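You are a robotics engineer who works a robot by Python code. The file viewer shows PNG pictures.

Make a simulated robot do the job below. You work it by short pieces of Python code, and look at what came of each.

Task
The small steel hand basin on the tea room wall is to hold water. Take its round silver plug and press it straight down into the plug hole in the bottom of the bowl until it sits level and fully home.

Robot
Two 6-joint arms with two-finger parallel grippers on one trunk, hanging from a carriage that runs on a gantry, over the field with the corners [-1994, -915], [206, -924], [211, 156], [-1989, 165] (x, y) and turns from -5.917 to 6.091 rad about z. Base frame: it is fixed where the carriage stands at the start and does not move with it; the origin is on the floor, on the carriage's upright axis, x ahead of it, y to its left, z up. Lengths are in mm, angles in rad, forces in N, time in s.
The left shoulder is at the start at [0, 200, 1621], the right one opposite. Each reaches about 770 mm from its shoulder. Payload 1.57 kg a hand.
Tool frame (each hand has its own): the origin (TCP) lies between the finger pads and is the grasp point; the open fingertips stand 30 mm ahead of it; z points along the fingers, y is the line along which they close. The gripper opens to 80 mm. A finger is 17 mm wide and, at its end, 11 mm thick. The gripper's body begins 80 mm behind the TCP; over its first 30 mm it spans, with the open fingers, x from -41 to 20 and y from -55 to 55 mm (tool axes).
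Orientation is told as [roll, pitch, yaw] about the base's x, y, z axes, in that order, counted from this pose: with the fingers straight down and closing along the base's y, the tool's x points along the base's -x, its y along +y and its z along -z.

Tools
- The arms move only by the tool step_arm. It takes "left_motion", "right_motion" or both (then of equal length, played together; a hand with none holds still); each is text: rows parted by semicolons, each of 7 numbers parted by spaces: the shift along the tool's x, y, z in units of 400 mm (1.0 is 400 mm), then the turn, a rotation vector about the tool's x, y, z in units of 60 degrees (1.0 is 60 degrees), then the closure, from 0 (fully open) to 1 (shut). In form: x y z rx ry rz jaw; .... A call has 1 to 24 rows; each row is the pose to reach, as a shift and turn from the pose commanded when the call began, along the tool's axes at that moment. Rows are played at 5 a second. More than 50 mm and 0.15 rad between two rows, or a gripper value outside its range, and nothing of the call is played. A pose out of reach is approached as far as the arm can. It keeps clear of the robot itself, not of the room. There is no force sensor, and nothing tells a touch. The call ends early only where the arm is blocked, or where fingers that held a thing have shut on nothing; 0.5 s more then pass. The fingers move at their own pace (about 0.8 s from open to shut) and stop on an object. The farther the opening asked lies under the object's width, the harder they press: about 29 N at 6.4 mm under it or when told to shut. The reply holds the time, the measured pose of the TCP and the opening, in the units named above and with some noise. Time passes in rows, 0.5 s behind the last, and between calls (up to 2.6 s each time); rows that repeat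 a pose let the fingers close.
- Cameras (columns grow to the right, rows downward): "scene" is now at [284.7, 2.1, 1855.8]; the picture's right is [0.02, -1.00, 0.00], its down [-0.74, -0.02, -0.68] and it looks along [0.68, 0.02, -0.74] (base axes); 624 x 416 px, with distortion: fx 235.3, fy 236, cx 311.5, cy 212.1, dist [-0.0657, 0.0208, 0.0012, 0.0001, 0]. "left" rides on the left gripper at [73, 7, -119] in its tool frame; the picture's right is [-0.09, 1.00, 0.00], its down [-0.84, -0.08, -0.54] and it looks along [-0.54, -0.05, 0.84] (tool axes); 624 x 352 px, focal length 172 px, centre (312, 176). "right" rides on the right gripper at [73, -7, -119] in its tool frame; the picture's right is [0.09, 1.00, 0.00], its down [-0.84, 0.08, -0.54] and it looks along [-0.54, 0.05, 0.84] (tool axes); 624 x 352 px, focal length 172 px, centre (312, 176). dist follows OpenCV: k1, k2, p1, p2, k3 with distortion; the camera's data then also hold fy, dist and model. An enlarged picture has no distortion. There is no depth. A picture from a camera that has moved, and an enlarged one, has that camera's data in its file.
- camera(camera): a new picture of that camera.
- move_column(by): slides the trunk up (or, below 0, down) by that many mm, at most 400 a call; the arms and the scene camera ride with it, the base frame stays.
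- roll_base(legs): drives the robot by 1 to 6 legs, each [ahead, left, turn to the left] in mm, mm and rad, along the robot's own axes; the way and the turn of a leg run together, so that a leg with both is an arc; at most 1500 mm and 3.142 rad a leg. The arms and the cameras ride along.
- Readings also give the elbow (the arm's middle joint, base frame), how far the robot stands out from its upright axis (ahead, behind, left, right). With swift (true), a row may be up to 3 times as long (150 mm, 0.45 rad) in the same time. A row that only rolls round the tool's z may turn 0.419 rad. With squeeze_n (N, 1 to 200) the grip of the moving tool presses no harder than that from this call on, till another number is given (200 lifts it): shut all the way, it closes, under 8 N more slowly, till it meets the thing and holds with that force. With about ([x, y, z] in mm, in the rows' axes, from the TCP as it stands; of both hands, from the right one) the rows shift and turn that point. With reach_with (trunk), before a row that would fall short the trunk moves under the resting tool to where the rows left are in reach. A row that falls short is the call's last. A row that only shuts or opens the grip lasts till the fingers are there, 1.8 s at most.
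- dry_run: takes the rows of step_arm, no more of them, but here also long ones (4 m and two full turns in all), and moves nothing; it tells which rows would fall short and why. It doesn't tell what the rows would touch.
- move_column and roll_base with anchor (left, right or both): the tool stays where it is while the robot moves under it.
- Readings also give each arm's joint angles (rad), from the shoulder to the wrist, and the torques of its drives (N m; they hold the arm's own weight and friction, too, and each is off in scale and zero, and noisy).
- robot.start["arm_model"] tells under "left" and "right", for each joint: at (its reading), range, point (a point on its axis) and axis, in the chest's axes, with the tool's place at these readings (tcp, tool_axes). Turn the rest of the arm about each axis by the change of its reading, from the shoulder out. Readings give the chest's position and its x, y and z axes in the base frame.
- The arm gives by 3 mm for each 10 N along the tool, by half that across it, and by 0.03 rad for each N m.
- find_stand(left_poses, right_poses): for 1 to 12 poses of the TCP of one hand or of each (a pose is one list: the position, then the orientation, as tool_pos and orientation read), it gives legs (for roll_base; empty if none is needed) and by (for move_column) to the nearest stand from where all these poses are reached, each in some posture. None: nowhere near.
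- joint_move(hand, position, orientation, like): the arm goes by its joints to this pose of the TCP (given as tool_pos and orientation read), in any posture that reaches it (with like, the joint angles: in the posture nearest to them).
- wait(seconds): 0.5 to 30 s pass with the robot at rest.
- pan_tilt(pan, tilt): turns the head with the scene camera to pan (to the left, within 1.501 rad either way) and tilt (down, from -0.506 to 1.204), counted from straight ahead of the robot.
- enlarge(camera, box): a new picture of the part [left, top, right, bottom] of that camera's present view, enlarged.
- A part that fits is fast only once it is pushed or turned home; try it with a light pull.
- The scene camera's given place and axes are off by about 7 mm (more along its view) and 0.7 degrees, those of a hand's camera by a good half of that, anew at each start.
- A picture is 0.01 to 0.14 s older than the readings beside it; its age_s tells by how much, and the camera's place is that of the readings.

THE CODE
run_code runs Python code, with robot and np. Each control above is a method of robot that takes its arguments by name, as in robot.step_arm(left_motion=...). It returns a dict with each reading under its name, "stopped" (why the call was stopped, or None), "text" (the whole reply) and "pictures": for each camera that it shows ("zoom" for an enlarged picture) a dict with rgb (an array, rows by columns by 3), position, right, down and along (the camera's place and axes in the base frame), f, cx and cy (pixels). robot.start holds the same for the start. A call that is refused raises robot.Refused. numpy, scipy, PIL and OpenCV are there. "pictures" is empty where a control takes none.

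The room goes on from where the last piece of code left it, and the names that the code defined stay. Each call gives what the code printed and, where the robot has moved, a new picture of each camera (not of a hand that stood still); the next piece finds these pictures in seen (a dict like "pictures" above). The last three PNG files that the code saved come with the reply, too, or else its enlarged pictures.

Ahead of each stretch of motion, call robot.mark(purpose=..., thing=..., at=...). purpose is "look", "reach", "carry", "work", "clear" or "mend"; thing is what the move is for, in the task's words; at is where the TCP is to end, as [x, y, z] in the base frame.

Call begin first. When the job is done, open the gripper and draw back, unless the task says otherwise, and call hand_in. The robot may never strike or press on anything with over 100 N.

Request:
begin()

```text
The code runs in /workdir/runs/start0.
t: 0.0
left_tool_pos: [228.7, 198.4, 999.6]
left_orientation: [0.001, -0.5, 0.0]
left_opening: 79.9
left_joint angles: [0.0, -0.368, 0.0, 1.503, 0.0, -0.634, 0.0]
left_joint torques: [-0.24, -0.04, 0.36, 3.03, 0.0, 0.49, 0.01]
left_elbow: [-78.9, 201.9, 1325.3]
right_tool_pos: [356.2, -294.2, 999.6]
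right_orientation: [0.0, 0.001, 0.0]
right_opening: 79.9
right_joint angles: [0.258, 0.585, 0.0, 0.375, 0.0, -0.96, -0.258]
right_joint torques: [0.26, 9.9, 0.76, 3.15, -0.03, -0.04, -0.09]
right_elbow: [187.8, -247.6, 1387.5]
trunk travel left (down, up): [-621.0, 15.0]
robot x, y, heading: [0.6, 2.4, 0.001]
stands out: [402.0, 137.0, 263.0, 349.0]
chest position: [0.7, -0.6, 1621.4]
chest axes: [[1.0, 0.0, 0.0], [0.0, 1.0, 0.0], [0.0, 0.0, 1.0]]
head pan, tilt: [0.024, 0.829]
at 0 s; pictures: scene, right, left
```

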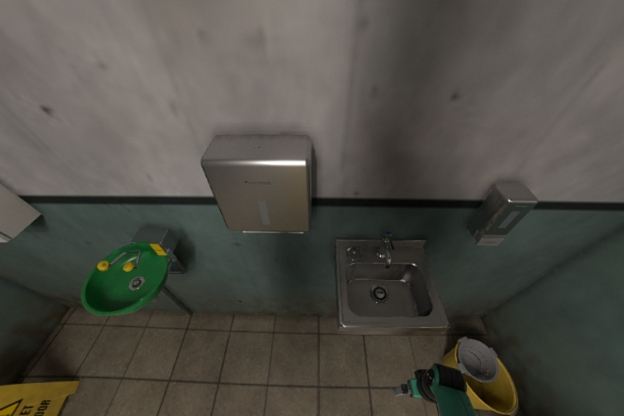

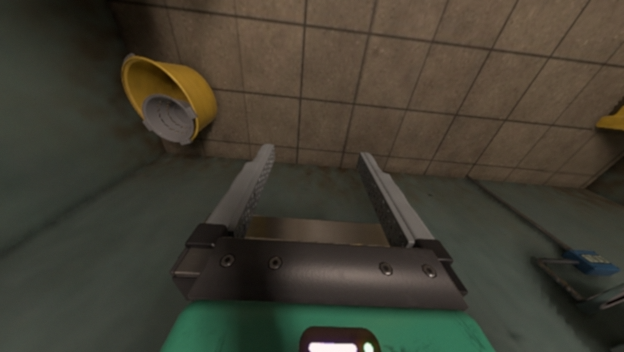

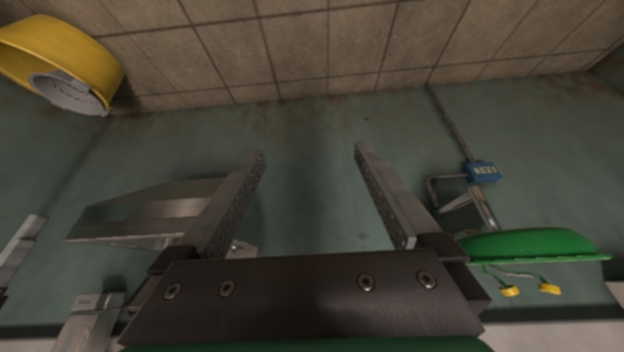

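```python
import json
print(robot.start.keys())
for k,v in robot.start['pictures'].items():
    print(k, {a:b for a,b in v.items() if a!='rgb'})
print(robot.start['arm_model'])
z1=robot.enlarge(camera='scene', box=[320,220,470,345])
print(z1['text'])
z2=robot.enlarge(camera='scene', box=[330,230,410,310])
print({a:b for a,b in z2['pictures']['zoom'].items() if a!='rgb'}, z2['pictures']['zoom']['rgb'].shape)
```

```text
dict_keys(['stopped', 'text', 't', 'left_tool_pos', 'left_orientation', 'left_opening', 'left_joint angles', 'left_joint torques', 'left_elbow', 'right_tool_pos', 'right_orientation', 'right_opening', 'right_joint angles', 'right_joint torques', 'right_elbow', 'trunk travel left (down, up)', 'robot x, y, heading', 'stands out', 'chest position', 'chest axes', 'head pan, tilt', 'pictures', 'arm_model'])
scene {'position': array([ 284.7,    2.1, 1855.8]), 'right': array([ 0.0245, -0.9997,  0.    ]), 'down': array([-0.737 , -0.0181, -0.6756]), 'along': array([ 0.6754,  0.0166, -0.7372]), 'f': 235.3, 'cx': 311.5, 'cy': 212.1, 'fy': 236.0, 'dist': array([-0.0657,  0.0208,  0.0012,  0.0001,  0.    ]), 'model': 'radial', 'age_s': 0.102}
right {'position': array([ 283.4, -300.2, 1119.7]), 'right': array([-9.300e-02,  9.956e-01, -6.000e-04]), 'down': array([0.8358, 0.0785, 0.5435]), 'along': array([ 0.5412,  0.0501, -0.8394]), 'f': 171.8, 'cx': 312.0, 'cy': 176.0, 'age_s': 0.093}
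left {'position': array([ 107.8,  206.4, 1067.6]), 'right': array([0.0822, 0.9957, 0.0429]), 'down': array([ 0.4744, -0.0769,  0.877 ]), 'along': array([ 0.8765, -0.0517, -0.4786]), 'f': 171.8, 'cx': 312.0, 'cy': 176.0, 'age_s': 0.089}
{'left': {'at': [-0.0007, -0.36757, 0.0, 1.50238, 0.0007, -0.63425, -0.00017], 'range': [[-1.8675, 1.8675], [-1.15192, 2.16421], [0.0, 0.0], [0.03491, 2.56563], [-2.86234, 2.86234], [-0.95993, 2.00713], [-3.00197, 3.00197]], 'point': [[0.0, 199.6, 95.2], [0.0, 199.6, 0.0], [-32.7, 199.6, -84.8], [-77.7, 199.6, -294.7], [-23.6, 199.6, -356.7], [121.3, 199.5, -424.3], [154.9, 199.4, -485.7]], 'axis': [[0.0, 0.0, 1.0], [-0.0007, -1.0, 0.0], [0.0, 0.0, 0.0], [-0.0007, -1.0, 0.0], [-0.9064, 0.0007, 0.4224], [-0.0005, -1.0, 0.0006], [-0.4798, 0.0008, 0.8774]], 'slides': [False, False, False, False, False, False, False], 'tcp': [229.3, 199.3, -621.7], 'tool_axes': [[-0.8774, 0.0003, -0.4798], [0.0007, 1.0, -0.0005], [0.4798, -0.0008, -0.8774]]}, 'right': {'at': [0.25866, 0.58486, 0.0, 0.37507, 0.0, -0.95993, -0.25866], 'range': [[-1.8675, 1.8675], [-1.15192, 2.16421], [0.0, 0.0], [0.03491, 2.56563], [-2.86234, 2.86234], [-0.95993, 2.00713], [-3.00197, 3.00197]], 'point': [[0.0, -199.6, 95.2], [0.0, -199.6, 0.0], [48.5, -212.4, -75.7], [188.6, -249.5, -234.1], [229.7, -260.3, -304.6], [356.3, -293.8, -396.3], [356.3, -293.8, -466.3]], 'axis': [[0.0, 0.0, -1.0], [-0.2558, -0.9667, 0.0], [0.0, 0.0, 0.0], [-0.2558, -0.9667, 0.0], [0.7919, -0.2095, -0.5735], [-0.2557, -0.9667, 0.0001], [0.0, -0.0001, -1.0]], 'slides': [False, False, False, False, False, False, False], 'tcp': [356.3, -293.9, -621.3], 'tool_axes': [[-1.0, 0.0, 0.0], [0.0, 1.0, -0.0001], [0.0, -0.0001, -1.0]]}}
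3.19 times; it has an f, cx and cy of its own
{'position': array([ 284.7,    2.1, 1855.8]), 'right': array([ 0.0245, -0.9997,  0.    ]), 'down': array([-0.737 , -0.0181, -0.6756]), 'along': array([ 0.6754,  0.0166, -0.7372]), 'f': 1192.4, 'cx': 10.5, 'cy': -90.7, 'age_s': 0.102} (414, 624, 3)
at 0 s; pictures: 002_zoom.png, 003_zoom.png
```

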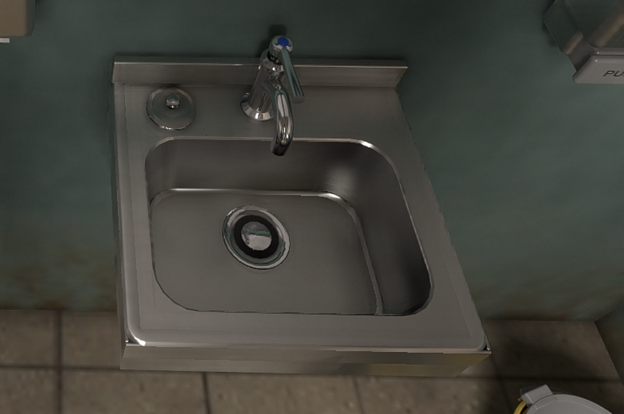

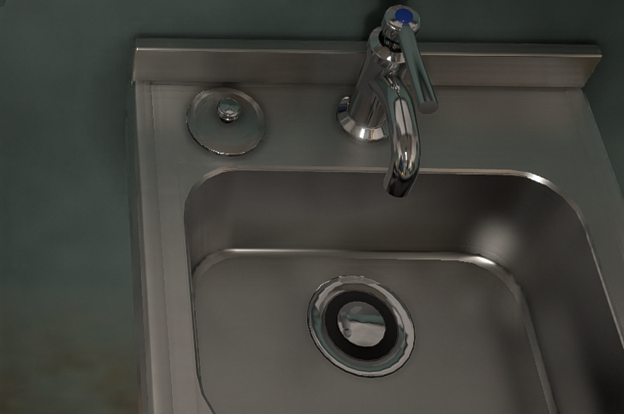

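```python
z3=robot.enlarge(camera='scene', box=[340,240,368,266])['pictures']['zoom']
z4=robot.enlarge(camera='scene', box=[364,279,394,309])['pictures']['zoom']
z5=robot.enlarge(camera='left', box=[40,160,280,300])['pictures']['zoom']
for z in (z3,z4,z5): print({a:b for a,b in z.items() if a!='rgb'}, z['rgb'].shape)
```

```text
{'position': array([ 284.7,    2.1, 1855.8]), 'right': array([ 0.0245, -0.9997,  0.    ]), 'down': array([-0.737 , -0.0181, -0.6756]), 'along': array([ 0.6754,  0.0166, -0.7372]), 'f': 3471.0, 'cx': -318.5, 'cy': -397.4, 'age_s': 0.102} (414, 624, 3)
{'position': array([ 284.7,    2.1, 1855.8]), 'right': array([ 0.0245, -0.9997,  0.    ]), 'down': array([-0.737 , -0.0181, -0.6756]), 'along': array([ 0.6754,  0.0166, -0.7372]), 'f': 3142.3, 'cx': -601.7, 'cy': -897.0, 'age_s': 0.102} (414, 624, 3)
{'position': array([ 107.8,  206.4, 1067.6]), 'right': array([0.0822, 0.9957, 0.0429]), 'down': array([ 0.4744, -0.0769,  0.877 ]), 'along': array([ 0.8765, -0.0517, -0.4786]), 'f': 431.9, 'cx': 694.2, 'cy': 40.2, 'age_s': 0.089} (352, 624, 3)
at 0 s; pictures: 004_zoom.png, 005_zoom.png, 006_zoom.png
```

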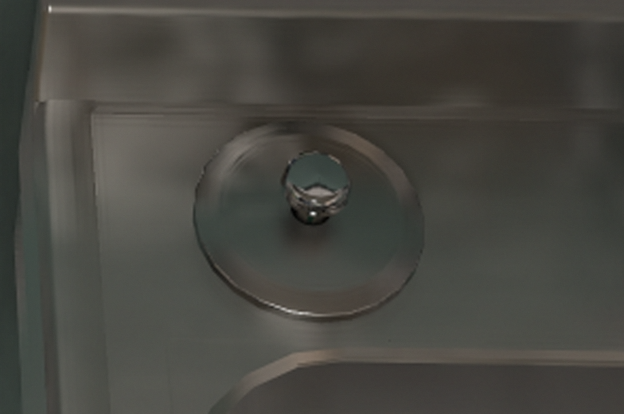

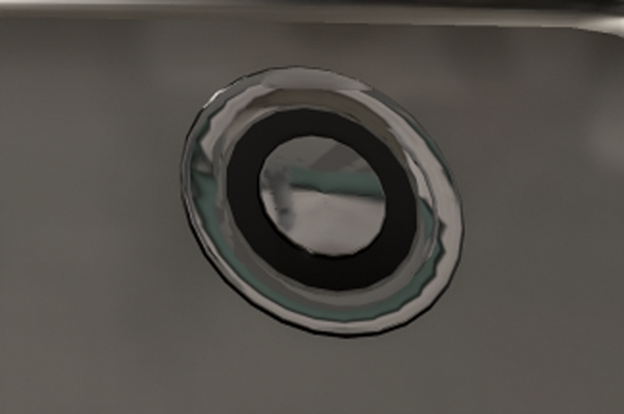

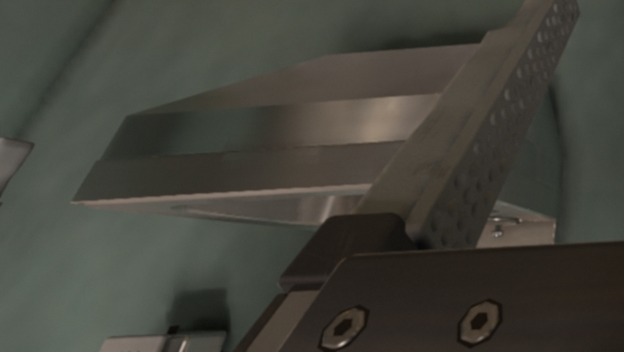

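```python
from PIL import Image
z6=robot.enlarge(camera='left', box=[215,228,275,262])['pictures']['zoom']
print({a:b for a,b in z6.items() if a!='rgb'})
def ray(p,u,v):
    d=p['along']+p['right']*(u-p['cx'])/p['f']+p['down']*(v-p['cy'])/p.get('fy',p['f'])
    return np.array(p['position'],float), d/np.linalg.norm(d)
def tri(rs):
    A=np.zeros((3,3));b=np.zeros(3)
    for o,d in rs:
        M=np.eye(3)-np.outer(d,d);A+=M;b+=M@o
    x=np.linalg.solve(A,b)
    return x,[round(float(np.linalg.norm((np.eye(3)-np.outer(d,d))@(x-o))),2) for o,d in rs]
def atz(r,z):
    o,d=r;return o+d*(z-o[2])/d[2]
def proj(p,X):
    d=np.array(X)-p['position'];w=d@p['along']
    return p['cx']+p['f']*(d@p['right'])/w, p['cy']+p.get('fy',p['f'])*(d@p['down'])/w
Z1=z1['pictures']['zoom'];Z2=z2['pictures']['zoom']
print('front right corner',tri([ray(Z1,490,351),ray(z5,72,203)]))
print('knob',tri([ray(z3,317,180),ray(z5,497,234)]))
```

```text
{'position': array([ 107.8,  206.4, 1067.6]), 'right': array([0.0822, 0.9957, 0.0429]), 'down': array([ 0.4744, -0.0769,  0.877 ]), 'along': array([ 0.8765, -0.0517, -0.4786]), 'f': 1778.2, 'cx': 1005.6, 'cy': -538.4, 'age_s': 0.089}
front right corner (array([ 545.13007971, -492.48696364,  970.30610465]), [4.39, 4.39])
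knob (array([ 848.47181425, -171.75907394,  994.31952776]), [2.4, 2.4])
at 0 s; pictures: 007_zoom.png
```

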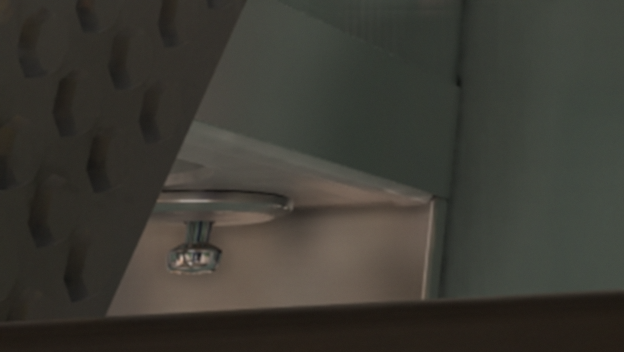

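```python
kt,e=tri([ray(z3,317,177),ray(z6,193,270)]);print('knob top',kt,e)
c,e=tri([ray(z3,37,101),ray(z6,433,197)]);print('ledge rear left corner',c,e)
w=(kt-z3['position'])@z3['along'];print('w',w,'knob dia',68*w/z3['f'],'disc dia',228*w/z3['f'])
w6=(kt-z6['position'])@z6['along'];s=w6/z6['f'];print(w6,s, 'knob dia',53*s)
for n,uv in dict(top=(193,270),wide=(194,256),neck=(198,243),stem0=(200,217),disc_c=(200,203),edge=(293,204)).items():
    o,d=ray(z6,*uv); print(n,o+d*(kt[0]-o[0])/d[0])
for zz in (965,970):
  print(zz)
  for n,uv in dict(FL=(125,343),FR=(490,351),BL=(113,83),BR=(396,88),bowlL=(148,220),bowlR=(412,210),bowlB=(260,138),bowlF=(290,315),tap=(258,106),plug=(171,108)).items():
    print(n,atz(ray(Z1,*uv),zz).round(1))
for zz in (880,860,840,820,800): 
    print(zz,atz(ray(z4,322,201),zz), np.linalg.norm(atz(ray(z4,180,180),zz)-atz(ray(z4,464,222),zz)))
im=Image.fromarray(z6['rgb']).rotate(180).crop((300,40,520,200)).resize((1100,800),Image.LANCZOS);im.save('a.png')
```

```text
knob top [ 847.06972957 -170.8884548   998.22257057] [2.17, 2.17]
ledge rear left corner [890.42076007 -93.60149828 971.01165996] [2.18, 2.18]
w 1009.1589879742993 knob dia 19.770328776217905 disc dia 66.28874942614239
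700.679768803002 0.3940387857400754 knob dia 20.884055644223995
top [ 847.06972957 -173.30858429  997.8477093 ]
wide [ 847.06972957 -173.8215881   992.76269943]
neck [ 847.06972957 -173.03597278  988.07191191]
stem0 [ 847.06972957 -173.93694417  978.47503935]
disc_c [ 847.06972957 -174.87515546  973.23197916]
edge [ 847.06972957 -136.27525047  975.58807014]
965
FL [548.8 -90.9 965. ]
FR [ 550.4 -493.   965. ]
BL [894.9 -93.3 965. ]
BR [ 896.2 -493.   965. ]
bowlL [ 692.3 -127.4  965. ]
bowlR [ 713.5 -458.5  965. ]
bowlB [ 811.2 -286.5  965. ]
bowlF [ 583.2 -280.2  965. ]
tap [ 861.5 -292.7  965. ]
plug [ 855.3 -171.7  965. ]
970
FL [547.3 -90.4 970. ]
FR [ 548.9 -490.2  970. ]
BL [891.5 -92.7 970. ]
BR [ 892.8 -490.3  970. ]
bowlL [ 690.  -126.7  970. ]
bowlR [ 711.1 -455.9  970. ]
bowlB [ 808.2 -284.9  970. ]
bowlF [ 581.6 -278.6  970. ]
tap [ 858.3 -291.   970. ]
plug [ 852.1 -170.7  970. ]
880 [ 710.87942057 -282.22970622  880.        ] 88.95464363190392
860 [ 719.61439537 -288.05732881  860.        ] 90.77785829949784
840 [ 728.34937017 -293.88495141  840.        ] 92.6010729670916
820 [ 737.08434497 -299.712574    820.        ] 94.42428763468548
800 [ 745.81931978 -305.54019659  800.        ] 96.24750230227939
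at 0 s; pictures: a.png
```

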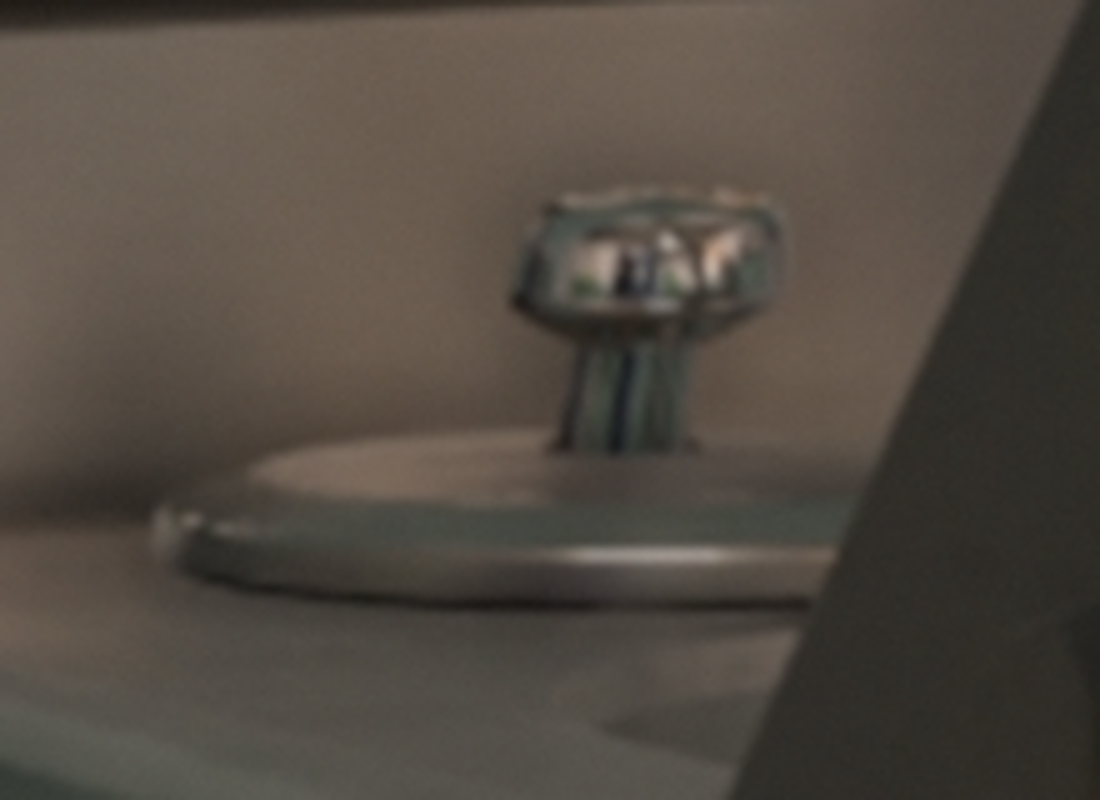

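```python
def aty(r,y):
    o,d=r;return o+d*(y-o[1])/d[1]
def atx(r,x):
    o,d=r;return o+d*(x-o[0])/d[0]
print('tap base',atz(ray(Z2,364,117),971))
for n,uv in dict(tip=(396,190),bend=(404,165),levertip=(428,108),top=(403,17),root=(390,85)).items():
    print(n,aty(ray(Z2,*uv),-291).round(1))
z7=robot.enlarge(camera='scene', box=[380,345,490,416])['pictures']['zoom']
z8=robot.enlarge(camera='scene', box=[180,120,560,340])['pictures']['zoom']
for th in (0,0.2,0.3,0.4,0.5):
    try:
        r=robot.find_stand(right_poses=[[842,-171,1005,0,-th,0],[830,-171,1060,0,-th,0],[690,-291,1050,0,-th,0],[722,-291,870,0,-th,0]])
        print(th,r['text'])
    except Exception as ex: print(th,ex)
```

```text
tap base [ 858.38711201 -290.72671833  971.        ]
tip [ 765.4 -291.  1010.8]
bend [ 770.2 -291.  1040.7]
levertip [ 773.6 -291.  1115.5]
top [ 860.3 -291.  1111. ]
root [ 838.3 -291.  1049.7]
0 legs: None
by: None
0.2 legs: None
by: None
0.3 legs: None
by: None
0.4 legs: None
by: None
0.5 legs: [[208.0, -449.3, 0.0], [0.0, 0.0, 1.571]]
by: -200.0
at 0 s; pictures: scene, 008_zoom.png, 009_zoom.png
```

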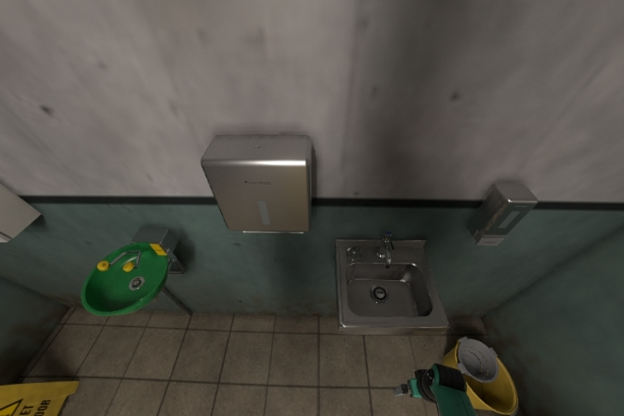

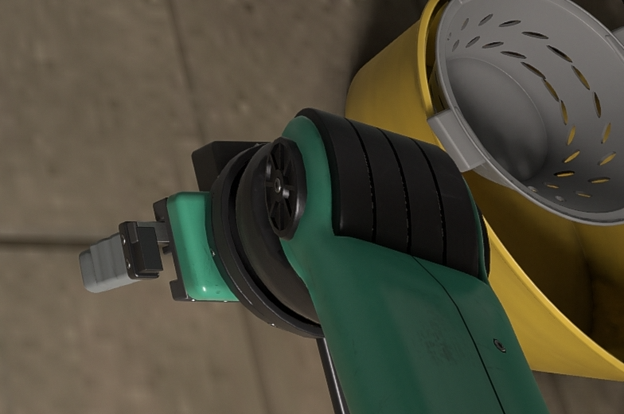

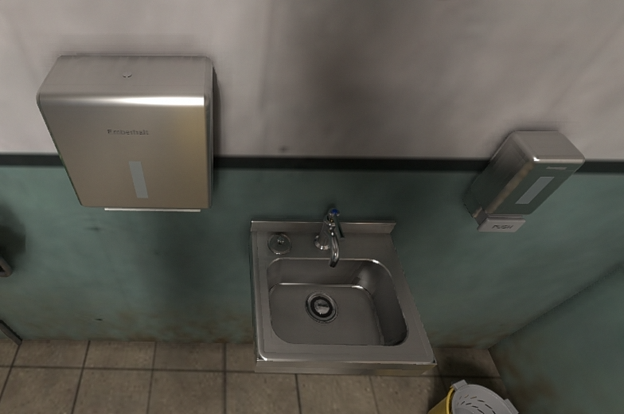

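```python
from scipy.spatial.transform import Rotation as Ro, Slerp
from scipy.optimize import least_squares
R0=np.diag([-1.,1,-1])
def Rm(o): return Ro.from_euler('xyz',o).as_matrix()@R0
def eul(R): return Ro.from_matrix(R@R0.T).as_euler('xyz')
AM=robot.start['arm_model']['left']
def fk(q):
    p=np.array(AM['tcp'],float);R=np.array(AM['tool_axes']).T
    for i in range(6,-1,-1):
        ax=np.array(AM['axis'][i],float)
        if np.linalg.norm(ax)<.5: continue
        r=Ro.from_rotvec(ax/np.linalg.norm(ax)*(q[i]-AM['at'][i])).as_matrix();c=np.array(AM['point'][i])
        p=c+r@(p-c);R=r@R
    return p,R
def ik(p,o,chest,h,q0=None):
    Rh=Ro.from_euler('z',h).as_matrix();pl=Rh.T@(np.array(p)-chest);Rl=Rh.T@Rm(o)
    def f(x):
        q=np.insert(x,2,0);a,b=fk(q)
        return np.r_[a-pl,200*Ro.from_matrix(b@Rl.T).as_rotvec()]
    x0=[np.arctan2(pl[1]-200,pl[0]),0,1.2,0,-.7,0]
    s=least_squares(f,x0);return np.insert(s.x,2,0).round(2),round(float(np.linalg.norm(s.fun)),1)
ch=np.array([204,-214,1621.4]);H=-1.4
for p,o,dz in [([670,-260,1055],[0,-.52,-.3],0),([820,-171,1055],[0,-.45,0],0),([839,-171,1011],[0,-.4,0],0),([835,-171,1040],[0,-.4,0],0),([715,-250,1010],[0,-.45,-.6],0),([715,-280,965],[0,-.4,-.7],0),([720,-286,920],[0,-.4,-.7],-85),([720,-286,870],[0,-.4,-.7],-85)]:
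    print(p,o,dz,ik(p,o,ch+[0,0,dz],H))
def rows(p0,Ra,poses,jaws):
    out=[];lp,lR=p0,Ra;mx=[0,0]
    for (p,R),j in zip(poses,jaws):
        d=Ra.T@(np.array(p)-p0)/400;r=Ro.from_matrix(Ra.T@R).as_rotvec()/(np.pi/3)
        mx=[max(mx[0],np.linalg.norm(p-lp)),max(mx[1],Ro.from_matrix(lR.T@R).magnitude())];lp,lR=p,R
        out.append(' '.join('%.5f'%v for v in [*d,*r,j]))
    print('rows',len(out),'max step',np.round(mx,3))
    return '; '.join(out)
def ease(n):
    t=np.arange(1,n+1)/n;return t*t*(3-2*t)
def bez(P,t):
    P=[np.array(p,float) for p in P]
    while len(P)>1:P=[a*(1-t)+b*t for a,b in zip(P[:-1],P[1:])]
    return P[0]
def path(P,O,n): return [(bez(P,t),Rm(bez(O,t))) for t in ease(n)]
tgt=Ro.from_euler('z',-H).apply(np.array([670,-260,0])-[204,-214,0])+[0,0,1055];print(tgt)
cp=np.array([229.3,199,999.6]);co=np.array([0,-.5,0])
ps=path([cp,[255,350,1035],tgt],[co,[0,-.52,1.1]],12)
m1=rows(cp,Rm(co),ps,0.4*ease(12))
print(robot.dry_run(left_motion=m1)['text'])
print([ik(p,eul(R),np.array([0,0,1621.4]),0)[0][5] for p,R in ps])
```

```text
[670, -260, 1055] [0, -0.52, -0.3] 0 (array([ 1.12, -0.3 ,  0.  ,  1.7 ,  0.01, -0.88, -0.02]), 0.0)
[820, -171, 1055] [0, -0.45, 0] 0 (array([ 1.43,  0.21,  0.  ,  1.18,  0.02, -0.94, -0.03]), 0.0)
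[839, -171, 1011] [0, -0.4, 0] 0 (array([ 1.43,  0.46,  0.  ,  0.59,  0.02, -0.65, -0.04]), 0.0)
[835, -171, 1040] [0, -0.4, 0] 0 (array([ 1.43,  0.33,  0.  ,  0.95,  0.01, -0.88, -0.03]), 0.0)
[715, -250, 1010] [0, -0.45, -0.6] 0 (array([ 1.34, -0.04,  0.  ,  1.3 ,  0.29, -0.88, -0.68]), 0.0)
[715, -280, 965] [0, -0.4, -0.7] 0 (array([ 1.23,  0.12,  0.  ,  0.9 ,  0.31, -0.69, -0.74]), 0.0)
[720, -286, 920] [0, -0.4, -0.7] -85 (array([ 1.21,  0.04,  0.  ,  1.2 ,  0.24, -0.9 , -0.63]), 0.0)
[720, -286, 870] [0, -0.4, -0.7] -85 (array([ 1.21,  0.19,  0.  ,  0.74,  0.34, -0.6 , -0.76]), 0.0)
[ 124.53537617  451.4010856  1055.        ]
rows 12 max step [34.788  0.136]
every row is in reach
[np.float64(-0.64), np.float64(-0.66), np.float64(-0.68), np.float64(-0.72), np.float64(-0.75), np.float64(-0.78), np.float64(-0.81), np.float64(-0.83), np.float64(-0.85), np.float64(-0.87), np.float64(-0.88), np.float64(-0.88)]
at 0 s; pictures: scene
```

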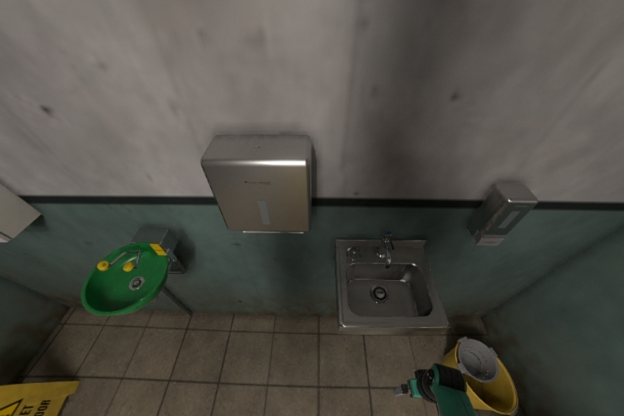

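```python
robot.mark(purpose='reach',thing='round silver plug',at=[float(v) for v in tgt])
r=robot.step_arm(left_motion=m1);print(r['text'])
ra=r
if r['stopped'] is None:
    V=np.array([[np.sin(H),-(1-np.cos(H))],[1-np.cos(H),np.sin(H)]])/H
    al=np.linalg.solve(V,[202,-214]);print(al)
    robot.mark(purpose='reach',thing='round silver plug',at=[670,-260,1055])
    r=robot.roll_base(legs=[[float(al[0]),float(al[1]),H]]);print(r['text'])
```

```text
t: 3.4
left_tool_pos: [124.3, 452.7, 1055.4]
left_orientation: [-0.002, -0.518, 1.102]
left_opening: 47.0
left_joint angles: [1.124, -0.297, 0.0, 1.702, 0.017, -0.888, -0.031]
left_joint torques: [0.17, 0.97, 0.3, 3.37, 0.06, 0.52, -0.06]
left_elbow: [-22.5, 148.1, 1321.6]
right_tool_pos: [356.2, -294.2, 999.5]
right_orientation: [0.0, 0.001, 0.0]
right_opening: 79.9
right_joint angles: [0.258, 0.585, 0.0, 0.374, 0.0, -0.96, -0.258]
right_joint torques: [0.2, 10.21, 1.26, 3.06, -0.05, -0.07, -0.09]
right_elbow: [187.8, -247.6, 1387.5]
left joints allow a turn about the tool's z of: [2.967, -2.967]
trunk travel left (down, up): [-621.0, 15.0]
robot x, y, heading: [0.6, 2.4, 0.001]
stands out: [402.0, 94.0, 487.0, 349.0]
chest position: [0.7, -0.6, 1621.4]
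chest axes: [[1.0, 0.0, 0.0], [0.0, 1.0, 0.0], [0.0, 0.0, 1.0]]
head pan, tilt: [0.024, 0.829]
[317.67599506 -36.44882645]
t: 7.4
left_tool_pos: [667.4, -273.9, 1055.2]
left_orientation: [-0.003, -0.517, -0.321]
left_opening: 47.0
left_joint angles: [1.124, -0.295, 0.0, 1.702, 0.017, -0.888, -0.031]
left_joint torques: [0.08, 0.69, 0.36, 3.4, 0.05, 0.57, -0.07]
left_elbow: [344.3, -171.2, 1322.1]
right_tool_pos: [-36.4, -613.7, 1000.2]
right_orientation: [0.0, 0.001, -1.423]
right_opening: 79.9
right_joint angles: [0.258, 0.585, 0.0, 0.374, 0.0, -0.96, -0.258]
right_joint torques: [0.5, 10.26, 0.96, 3.14, -0.08, -0.07, -0.08]
right_elbow: [-16.1, -440.1, 1388.4]
trunk travel left (down, up): [-621.0, 15.0]
robot x, y, heading: [202.6, -217.8, -1.42]
stands out: [402.0, 94.0, 487.0, 349.0]
chest position: [201.3, -217.4, 1620.6]
chest axes: [[0.1478, -0.989, 0.0], [0.989, 0.1478, 0.0], [0.0, 0.0, 1.0]]
head pan, tilt: [0.024, 0.829]
cut short: leg 1
at 7 s; pictures: scene, right, left
```

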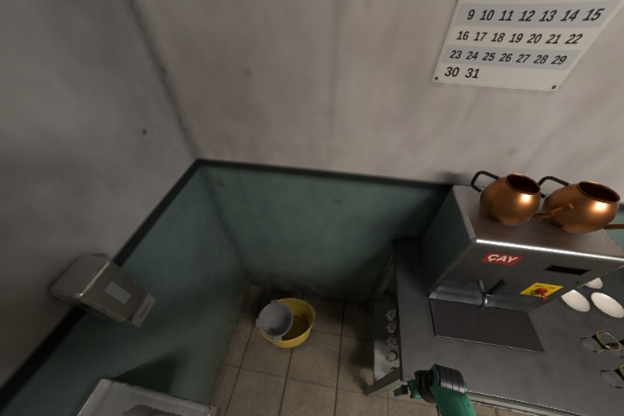

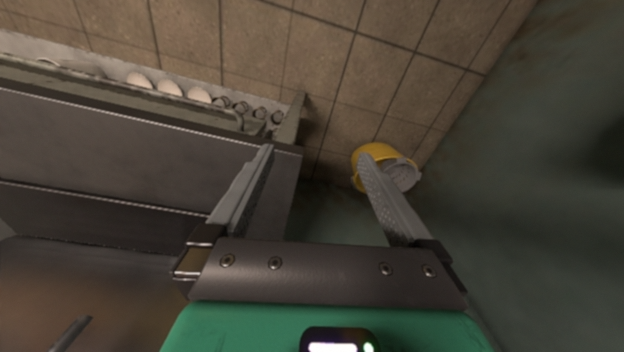

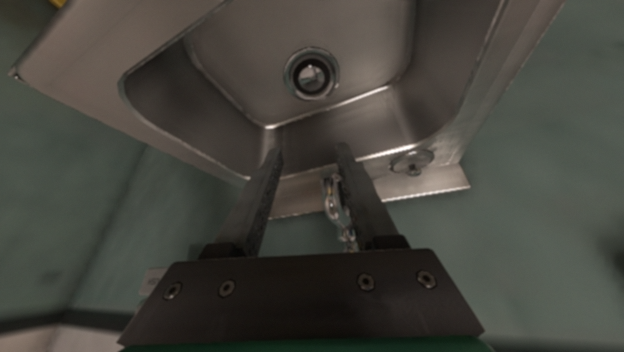

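```python
rb=r;SB=dict(seen)
B0=robot.camera(camera='left')['pictures']['left']
Bd=robot.enlarge(camera='left', box=[262,40,362,108])['pictures']['zoom']
Bp=robot.enlarge(camera='left', box=[375,140,475,196])['pictures']['zoom']
Bt=robot.enlarge(camera='left', box=[270,160,410,256])['pictures']['zoom']
for z in (B0,Bd,Bp,Bt): print({a:b for a,b in z.items() if a!='rgb'}, z['rgb'].shape)
```

```text
{'position': array([ 553.4, -226.9, 1121.4]), 'right': array([0.3916, 0.9191, 0.0434]), 'down': array([ 0.4101, -0.2165,  0.8859]), 'along': array([ 0.8237, -0.329 , -0.4618]), 'f': 171.8, 'cx': 312.0, 'cy': 176.0, 'age_s': 0.087} (352, 624, 3)
{'position': array([ 553.4, -226.9, 1121.4]), 'right': array([0.3916, 0.9191, 0.0434]), 'down': array([ 0.4101, -0.2165,  0.8859]), 'along': array([ 0.8237, -0.329 , -0.4618]), 'f': 889.1, 'cx': 312.0, 'cy': 704.0, 'age_s': 0.087} (352, 624, 3)
{'position': array([ 553.4, -226.9, 1121.4]), 'right': array([0.3916, 0.9191, 0.0434]), 'down': array([ 0.4101, -0.2165,  0.8859]), 'along': array([ 0.8237, -0.329 , -0.4618]), 'f': 1071.8, 'cx': -393.1, 'cy': 225.9, 'age_s': 0.087} (352, 624, 3)
{'position': array([ 553.4, -226.9, 1121.4]), 'right': array([0.3916, 0.9191, 0.0434]), 'down': array([ 0.4101, -0.2165,  0.8859]), 'along': array([ 0.8237, -0.329 , -0.4618]), 'f': 629.8, 'cx': 209.3, 'cy': 58.7, 'age_s': 0.087} (352, 624, 3)
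at 7 s; pictures: 022_zoom.png, 023_zoom.png, 024_zoom.png
```

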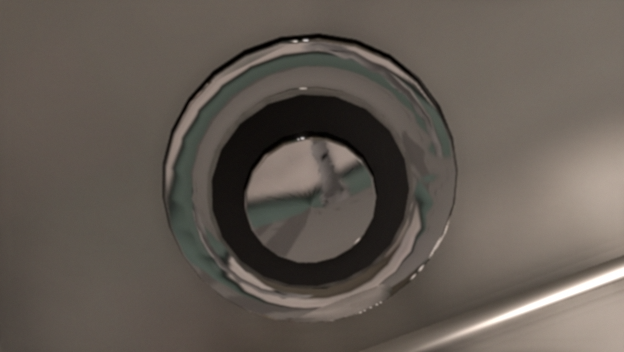

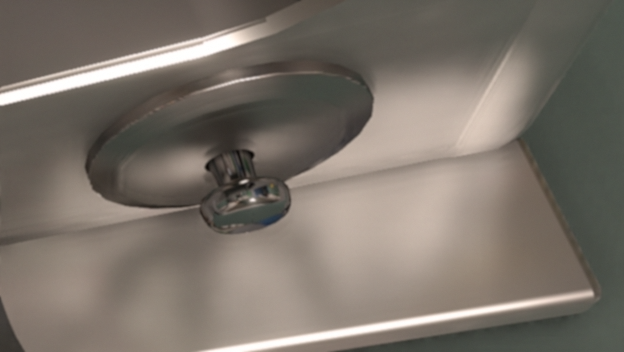

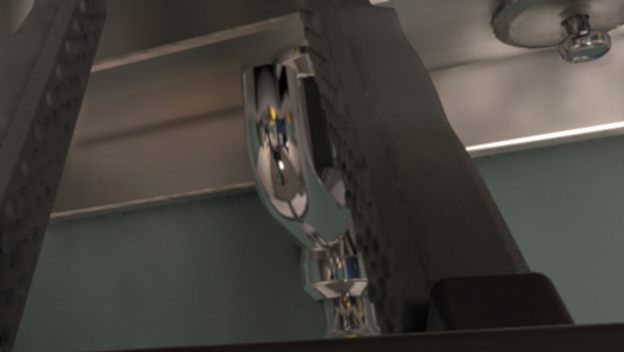

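```python
print('knob centre scene+B',tri([ray(z3,316,183),ray(Bp,246,205)]))
print('knob centre L0+B',tri([ray(z6,194,259),ray(Bp,246,205)]))
print('stem base',tri([ray(z6,200,218),ray(Bp,230,161),ray(z3,310,207)]))
print('drain',tri([ray(z4,322,201),ray(Bd,310,182)]))
print('corner FR',tri([ray(Z1,490,351),ray(z5,72,203),ray(B0,9,75)]), tri([ray(z5,72,203),ray(B0,9,75)]))
print('corner BL',tri([ray(z3,37,101),ray(z6,433,197),ray(Bp,520,140)]))
print('spout tip',tri([ray(Z2,396,189),ray(Bt,270,68)]))
import cv2
def rays(p,u,v):
    K=np.array([[p['f'],0,p['cx']],[0,p['fy'],p['cy']],[0,0,1]])
    x,y=cv2.undistortPoints(np.array([[[u,v]]],float),K,np.array(p['dist']))[0,0]
    d=p['along']+p['right']*x+p['down']*y;return np.array(p['position']),d/np.linalg.norm(d)
for zz in (950,900,850,800):
    print(zz,'scene edge',atz(rays(SB['scene'],480,405),zz).round(),atz(rays(SB['scene'],401,350),zz).round(),atz(rays(SB['scene'],393,240),zz).round(),'right cam corner',atz(ray(SB['right'],302,155),zz).round(),atz(ray(SB['right'],0,90),zz).round())
zc=robot.enlarge(camera='scene', box=[340,290,560,416])['pictures']['zoom']
```

```text
knob centre scene+B (array([ 846.0300572 , -166.77516471,  996.28573143]), [2.33, 2.33])
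knob centre L0+B (array([ 836.98303522, -167.27052971,  996.78416283]), [2.13, 2.13])
stem base (array([ 845.1782604 , -168.57616073,  981.62081478]), [4.49, 3.75, 2.96])
drain (array([ 729.37360409, -291.91710618,  830.40970078]), [5.17, 5.17])
corner FR (array([ 541.65389766, -489.23939978,  971.12586787]), [6.64, 3.14, 4.19]) (array([ 537.54807387, -487.52967314,  970.80222338]), [0.85, 0.85])
corner BL (array([886.14052933, -90.87859123, 973.94098019]), [2.75, 4.14, 3.41])
spout tip (array([ 764.74057047, -288.19597402, 1013.45653112]), [1.95, 1.95])
950 scene edge [-259. -618.  950.] [ -28. -734.  950.] [  -24. -1207.   950.] right cam corner [ -45. -623.  950.] [-316. -624.  950.]
900 scene edge [-287. -624.  900.] [ -43. -747.  900.] [  -38. -1246.   900.] right cam corner [ -42. -647.  900.] [-393. -649.  900.]
850 scene edge [-315. -631.  850.] [ -58. -760.  850.] [  -53. -1285.   850.] right cam corner [ -39. -671.  850.] [-471. -674.  850.]
800 scene edge [-343. -637.  800.] [ -73. -773.  800.] [  -68. -1324.   800.] right cam corner [ -37. -696.  800.] [-549. -698.  800.]
at 7 s; pictures: 025_zoom.png
```

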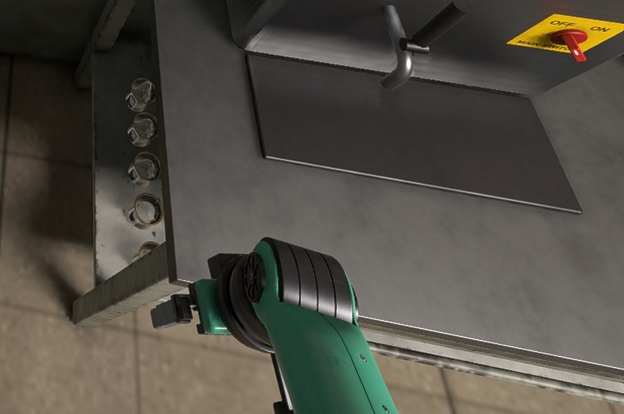

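```python
zr=robot.enlarge(camera='right', box=[220,100,360,180])['pictures']['zoom']
print({a:b for a,b in zr.items() if a!='rgb'})
print(tri([ray(zc,177,279),ray(SB['right'],302,155)]))
P=np.array(rb['right_tool_pos']);R=Rm(rb['right_orientation'])
for sx in (-8.5,8.5):
  for sy in (-40,-51):
    X=P+R@[sx,sy,30];print(X.round(1),np.round(proj(zr,X)),np.round(proj(zr,X-[0,0,70])),np.round(proj(zr,X-[0,0,100])))
```

```text
{'position': array([ -54.1, -540.8, 1118.1]), 'right': array([0.9711, 0.2386, 0.0013]), 'down': array([ 0.1998, -0.8158,  0.5427]), 'along': array([ 0.1305, -0.5267, -0.8399]), 'f': 755.8, 'cx': 408.8, 'cy': 334.4, 'age_s': 0.09}
(array([ -44.04833069, -654.31815382,  891.39879767]), [3.78, 3.78])
[ -74.7 -628.   970.2] [224. 274.] [271. 163.] [285. 131.]
[ -85.6 -629.6  970.2] [173. 270.] [234. 160.] [252. 128.]
[ -77.2 -611.2  970.2] [220. 203.] [271. 106.] [285.  79.]
[ -88.1 -612.8  970.2] [167. 199.] [233. 103.] [251.  76.]
at 7 s; pictures: 026_zoom.png
```

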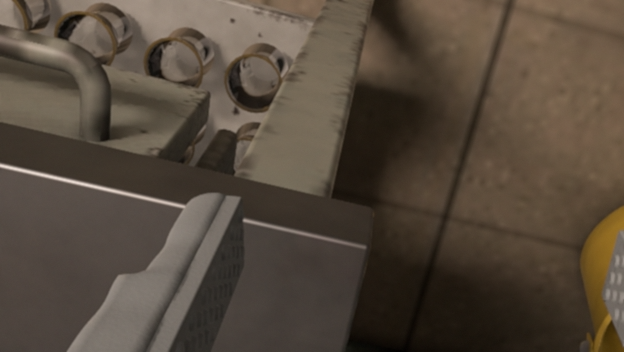

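```python
robot.mark(purpose='look',thing='hand basin',at=[667,-274,1055])
r=robot.pan_tilt(pan=1.5,tilt=1.1)
S2=robot.camera(camera='scene')['pictures']['scene']
print({a:b for a,b in S2.items() if a!='rgb'})
def zoom_at(cam,p,X,hw):
    u,v=proj(p,X);hh=hw*p['rgb'].shape[0]/p['rgb'].shape[1]
    return robot.enlarge(camera=cam,box=[max(0,int(round(u-hw))),max(0,int(round(v-hh))),int(round(u+hw)),int(round(v+hh))])['pictures']['zoom']
S2p=zoom_at('scene',S2,[843,-168,985],22)
S2h=zoom_at('scene',S2,[650,-250,1050],110)
cp=np.array([667.4,-273.7,1055.2]);co=np.array([0,-.519,-.320])
C_p=np.array([815,-167,1052.]);C_o=np.array([0,-.44,0])
ps=path([cp,[730,-190,1058],C_p],[co,C_o],8)
m=rows(cp,Rm(co),ps,[.4]*8)
print(robot.dry_run(left_motion=m)['text'])
robot.mark(purpose='reach',thing='round silver plug',at=C_p.tolist())
r=robot.step_arm(left_motion=m);print(r['text']);rc=r
C0=r['pictures']['left']
Cp=zoom_at('left',C0,[841,-167,985],60)
Image.fromarray(S2p['rgb']).save('a.png');Image.fromarray(S2h['rgb']).save('b.png');Image.fromarray(Cp['rgb']).save('c.png')
```

```text
{'position': array([ 297.6, -410.3, 1835.2]), 'right': array([ 0.0763, -0.9971,  0.    ]), 'down': array([-0.8879, -0.068 , -0.455 ]), 'along': array([ 0.4537,  0.0347, -0.8905]), 'f': 235.3, 'cx': 311.5, 'cy': 212.1, 'fy': 236.0, 'dist': array([-0.0657,  0.0208,  0.0012,  0.0001,  0.    ]), 'model': 'radial', 'age_s': 0.072}
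rows 8 max step [34.09   0.061]
every row is in reach
t: 11.6
left_tool_pos: [814.5, -167.6, 1050.1]
left_orientation: [-0.006, -0.439, 0.003]
left_opening: 47.0
left_joint angles: [1.487, 0.209, 0.0, 1.169, 0.04, -0.939, -0.08]
left_joint torques: [-0.16, 4.95, 0.33, 3.16, 0.03, 0.51, -0.05]
left_elbow: [493.5, -183.2, 1331.0]
right_tool_pos: [-36.5, -613.9, 1000.3]
right_orientation: [0.0, 0.001, -1.423]
right_opening: 79.9
right_joint angles: [0.258, 0.585, 0.0, 0.374, 0.0, -0.96, -0.258]
right_joint torques: [0.39, 9.6, 1.14, 3.04, -0.05, -0.05, -0.06]
right_elbow: [-19.4, -439.7, 1385.5]
left joints allow a turn about the tool's z of: [2.793, -2.967]
trunk travel left (down, up): [-621.0, 15.0]
robot x, y, heading: [202.6, -217.9, -1.42]
stands out: [402.0, 94.0, 638.0, 349.0]
chest position: [201.3, -217.5, 1620.6]
chest axes: [[0.1476, -0.989, 0.0], [0.989, 0.1476, 0.0], [0.0, 0.0, 1.0]]
head pan, tilt: [1.499, 1.098]
Traceback (most recent call last):
  File "code11", line 18, in <module>
    C0=r['pictures']['left']
       ~~~~~~~~~~~~~^^^^^^^^
KeyError: 'left'
at 12 s; pictures: scene, left, 029_zoom.png, 030_zoom.png
```

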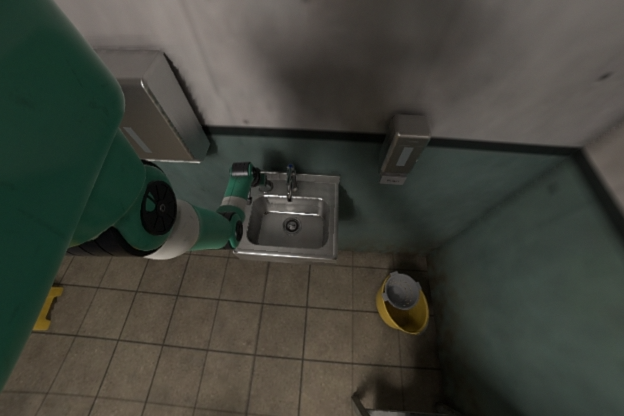

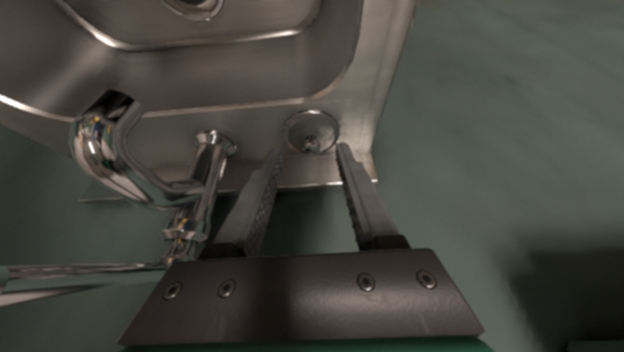

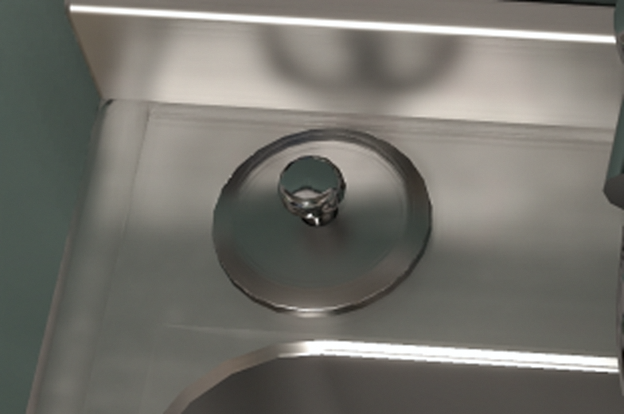

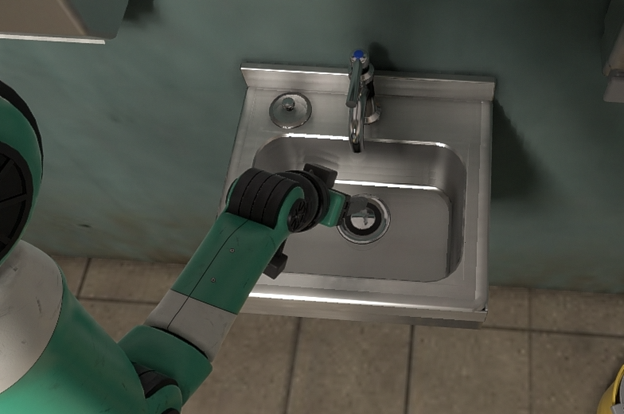

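```python
C0=robot.camera(camera='left')['pictures']['left']
Cp=robot.enlarge(camera='left', box=[257,102,367,164])['pictures']['zoom']
S3=robot.camera(camera='scene')['pictures']['scene']
S3p=zoom_at('scene',S3,[830,-168,1010],30)
S3d=zoom_at('scene',S3,[729,-292,830],20)
for z in (Cp,S3p,S3d): print({a:b for a,b in z.items() if a!='rgb'})
```

```text
{'position': array([ 696.7, -159.6, 1127.1]), 'right': array([0.0829, 0.9959, 0.0349]), 'down': array([ 0.5259, -0.0734,  0.8474]), 'along': array([ 0.8465, -0.052 , -0.5298]), 'f': 974.4, 'cx': 312.0, 'cy': 419.9, 'age_s': 0.075}
{'position': array([ 297.6, -410.3, 1835.2]), 'right': array([ 0.0765, -0.9971,  0.    ]), 'down': array([-0.8879, -0.0681, -0.455 ]), 'along': array([ 0.4536,  0.0348, -0.8905]), 'f': 2410.4, 'cx': 802.7, 'cy': 486.3, 'age_s': 0.088}
{'position': array([ 297.6, -410.3, 1835.2]), 'right': array([ 0.0765, -0.9971,  0.    ]), 'down': array([-0.8879, -0.0681, -0.455 ]), 'along': array([ 0.4536,  0.0348, -0.8905]), 'f': 3471.0, 'cx': 585.7, 'cy': -5.2, 'age_s': 0.088}
at 12 s; pictures: 035_zoom.png, 037_zoom.png, 038_zoom.png
```

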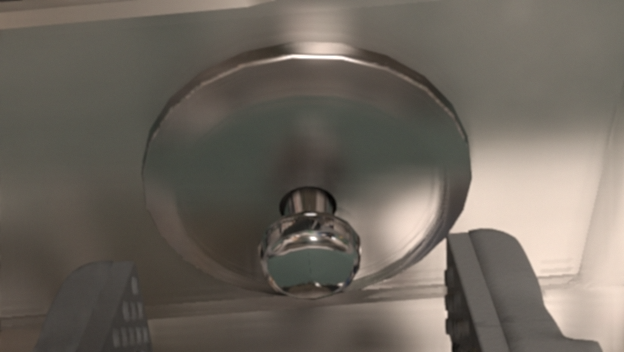

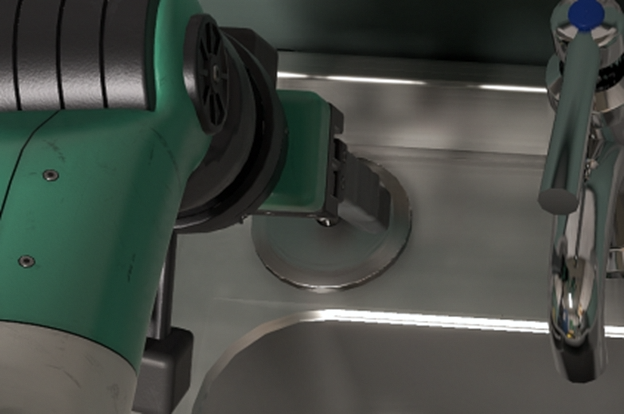

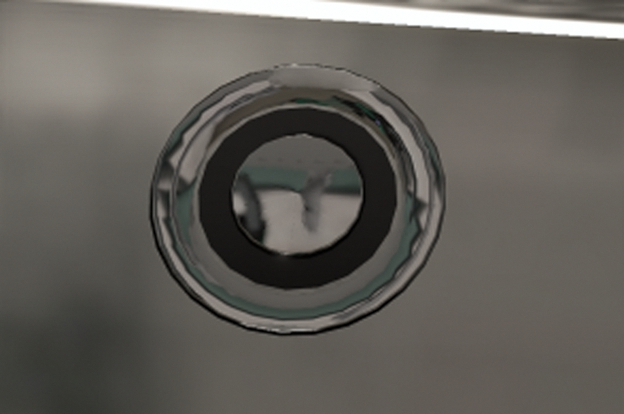

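```python
from scipy import ndimage as ndi
def ring(p,c,th=38):
    g=ndi.gaussian_filter(p['rgb'].astype(float).mean(2),1.0)
    ins,outs=[],[]
    for a in np.arange(0,360,10)*np.pi/180:
        t=np.arange(0,260,.25);u=c[0]+t*np.cos(a);v=c[1]+t*np.sin(a)
        s=ndi.map_coordinates(g,[v,u],order=1,cval=255)<th
        l,n=ndi.label(s)
        if n==0: continue
        k=np.argmax(np.bincount(l)[1:])+1;ii=np.where(l==k)[0]
        ins.append((u[ii[0]],v[ii[0]]));outs.append((u[ii[-1]],v[ii[-1]]))
    return ins,outs
rg={'z4':ring(z4,(322,198)),'Bd':ring(Bd,(310,195)),'S3d':ring(S3d,(298,196))}
def show(p,pts,name,sc=1):
    im=cv2.resize(p['rgb'].copy(),None,fx=sc,fy=sc,interpolation=cv2.INTER_CUBIC)
    for u,v in pts: cv2.circle(im,(int(round((u+.5)*sc-.5)),int(round((v+.5)*sc-.5))),1,(255,0,0),-1)
    if name: Image.fromarray(im).save(name)
    return im
def corr(p,x):
    M=np.array([p['right'],p['down'],p['along']]).T
    M2=M@Ro.from_rotvec(x[3:6]).as_matrix()
    q=dict(p);q['position']=p['position']+M@x[:3];q['right'],q['down'],q['along']=M2.T;return q
def intool(p,r):
    P=np.array(r['left_tool_pos']);R=Rm(r['left_orientation']);q=dict(p)
    q['position']=R.T@(p['position']-P)
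    for k in ('right','down','along'):q[k]=R.T@p[k]
    return q
print({k:v for k,v in intool(Cp,rc).items() if k!='rgb'})
def un(x):
    return dict(L=x[0:6],S=x[6:12],pl=x[12:14],zt=x[14],zs=x[15],zd=x[16],rp=x[17],BL=x[18:21],TL=x[21:24],FR=x[24:27],dr=x[27:29],zf=x[29],rf=x[30],zo=x[31],ro=x[32],zi=x[33],ri=x[34],fx=x[35])
x0=np.r_[np.zeros(12),841,-167,1000,982,977,33,886,-91,974,886,-91,1010,541,-489,971,729,-292,831,46,824,31,828,21,6.3]
def ept(p,uv,X,sig):
    o,d=ray(p,*uv);v=np.array(X)-o;e=v-d*(v@d);return e/(sig+0.001*np.linalg.norm(v))
def ecirc(p,uvs,c,z,rad,sig):
    out=[]
    a=np.linspace(0,2*np.pi,721);X=np.c_[c[0]+rad*np.cos(a),c[1]+rad*np.sin(a),np.full_like(a,z)]
    dist=np.linalg.norm(np.r_[c,z]-p['position'])
    for uv in uvs:
        o,d=ray(p,*uv);q=atz((o,d),z)[:2]-c;n=q/np.linalg.norm(q)
        t=np.array([-n[1],n[0],0]);nn=np.cross(t,d);nn/=np.linalg.norm(nn)
        out.append((np.linalg.norm(q)-rad)*abs(nn[:2]@n)/(sig+.001*dist))
    return np.array(out)*min(1,np.sqrt(5/len(uvs)))
def res(x):
    u=un(x);L=lambda p:corr(p,u['L']);S=lambda p:corr(p,u['S']);e=[]
    e+=[u['L']/[3,3,4,.006,.006,.006],u['S']/[5,5,8,.01,.01,.01],[(u['fx']-6.5)/1.2]]
    for p,uv in [(S(z3),(317,177)),(L(z6),(193,271)),(L(Bp),(249,216)),(S(S2p),(311,183)),(L(Cp),(311,267))]: e.append(ept(p,uv,[*u['pl'],u['zt']],.6))
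    for p,uv in [(S(z3),(310,208)),(L(z6),(200,220)),(L(Bp),(230,161)),(S(S2p),(320,209)),(L(Cp),(307,206))]: e.append(ept(p,uv,[*u['pl'],u['zs']],.5))
    for p,uv in [(S(z3),(37,101)),(L(z6),(433,197)),(L(Bp),(520,140)),(S(S2p),(107,100))]: e.append(ept(p,uv,u['BL'],1.2))
    for p,uv in [(S(z3),(48,8)),(L(Bp),(596,293)),(S(S2p),(72,8)),(L(C0),(377,181))]: e.append(ept(p,uv,u['TL'],1.0))
    for p,uv in [(S(Z1),(490,351)),(L(z5),(72,203)),(L(B0),(9,75)),(S(S2h),(488,311))]: e.append(ept(p,uv,u['FR'],1.5))
    for p,uvs in [(S(z3),[(194,210),(295,121),(424,232),(322,320)]),(S(S2p),[(213,232),(335,128),(432,210),(312,315)]),(L(Cp),[(143,180),(307,52),(470,175),(200,270),(430,250)]),(L(Bp),[(86,168),(373,100),(150,207),(325,160),(220,78)])]:
        e.append(ecirc(p,uvs,u['pl'],u['zd'],u['rp'],.5))
    for k,p,uvs in [('z4',S(z4),[(295,66),(180,175),(350,337),(464,228)]),('Bd',L(Bd),[(310,34),(163,190),(457,180),(310,322)]),('S3d',S(S3d),[(305,63),(150,205),(290,335),(446,195)])]:
        e.append(ecirc(p,uvs,u['dr'],u['zf'],u['rf'],.6));e.append(ecirc(p,rg[k][1],u['dr'],u['zo'],u['ro'],.4));e.append(ecirc(p,rg[k][0],u['dr'],u['zi'],u['ri'],.4))
    ct=L(intool(Cp,rc))
    e.append(ept(ct,(134,262),[u['fx'],-23.5,30],.4));e.append(ept(ct,(447,234),[u['fx'],23.5,30],.4))
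    return np.concatenate(e)
s=least_squares(res,x0,loss='soft_l1',x_scale='jac');U=un(s.x);sd=un(np.sqrt(np.diag(np.linalg.inv(s.jac.T@s.jac))))
np.set_printoptions(suppress=True,precision=3)
for k in U:print(k,np.round(U[k],3),np.round(sd[k],3))
print(s.cost,len(s.fun),s.fun[-6:])
Image.fromarray(np.vstack([show(p,rg[k][0]+rg[k][1],None) for k,p in (('Bd',Bd),('S3d',S3d))])).save('a.png')
```

```text
{'position': array([  73.8800077 ,    7.63467375, -119.80524287]), 'right': array([-0.09257695,  0.99565838, -0.00105954]), 'down': array([-0.83600544, -0.07823769, -0.54315643]), 'along': array([-0.54090452, -0.04950259,  0.83959876]), 'f': 974.4, 'cx': 312.0, 'cy': 419.9, 'age_s': 0.075}
L [ 1.263  0.688 10.081 -0.004  0.004 -0.002] [1.082 1.57  2.154 0.003 0.002 0.002]
S [-0.914 -1.268  1.394  0.002 -0.     0.007] [4.119 4.349 2.339 0.004 0.004 0.002]
pl [ 852.464 -166.475] [2.121 1.095]
zt 996.409 2.642
zs 979.821 2.692
zd 975.147 2.684
rp 34.075 0.349
BL [895.096 -88.898 971.239] [2.984 1.627 3.197]
TL [ 896.184  -88.982 1017.928] [2.956 1.58  2.931]
FR [ 549.632 -485.529  968.842] [2.037 2.25  2.841]
dr [ 726.898 -286.279] [1.837 1.254]
zf 851.303 3.013
rf 45.54 0.472
zo 851.296 2.92
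ro 30.349 0.339
zi 853.699 2.908
ri 20.449 0.312
fx 7.68 1.582
9.18228509748015 331 [-0.079  1.767  0.376 -0.364 -1.749  0.045]
at 12 s; pictures: a.png
```

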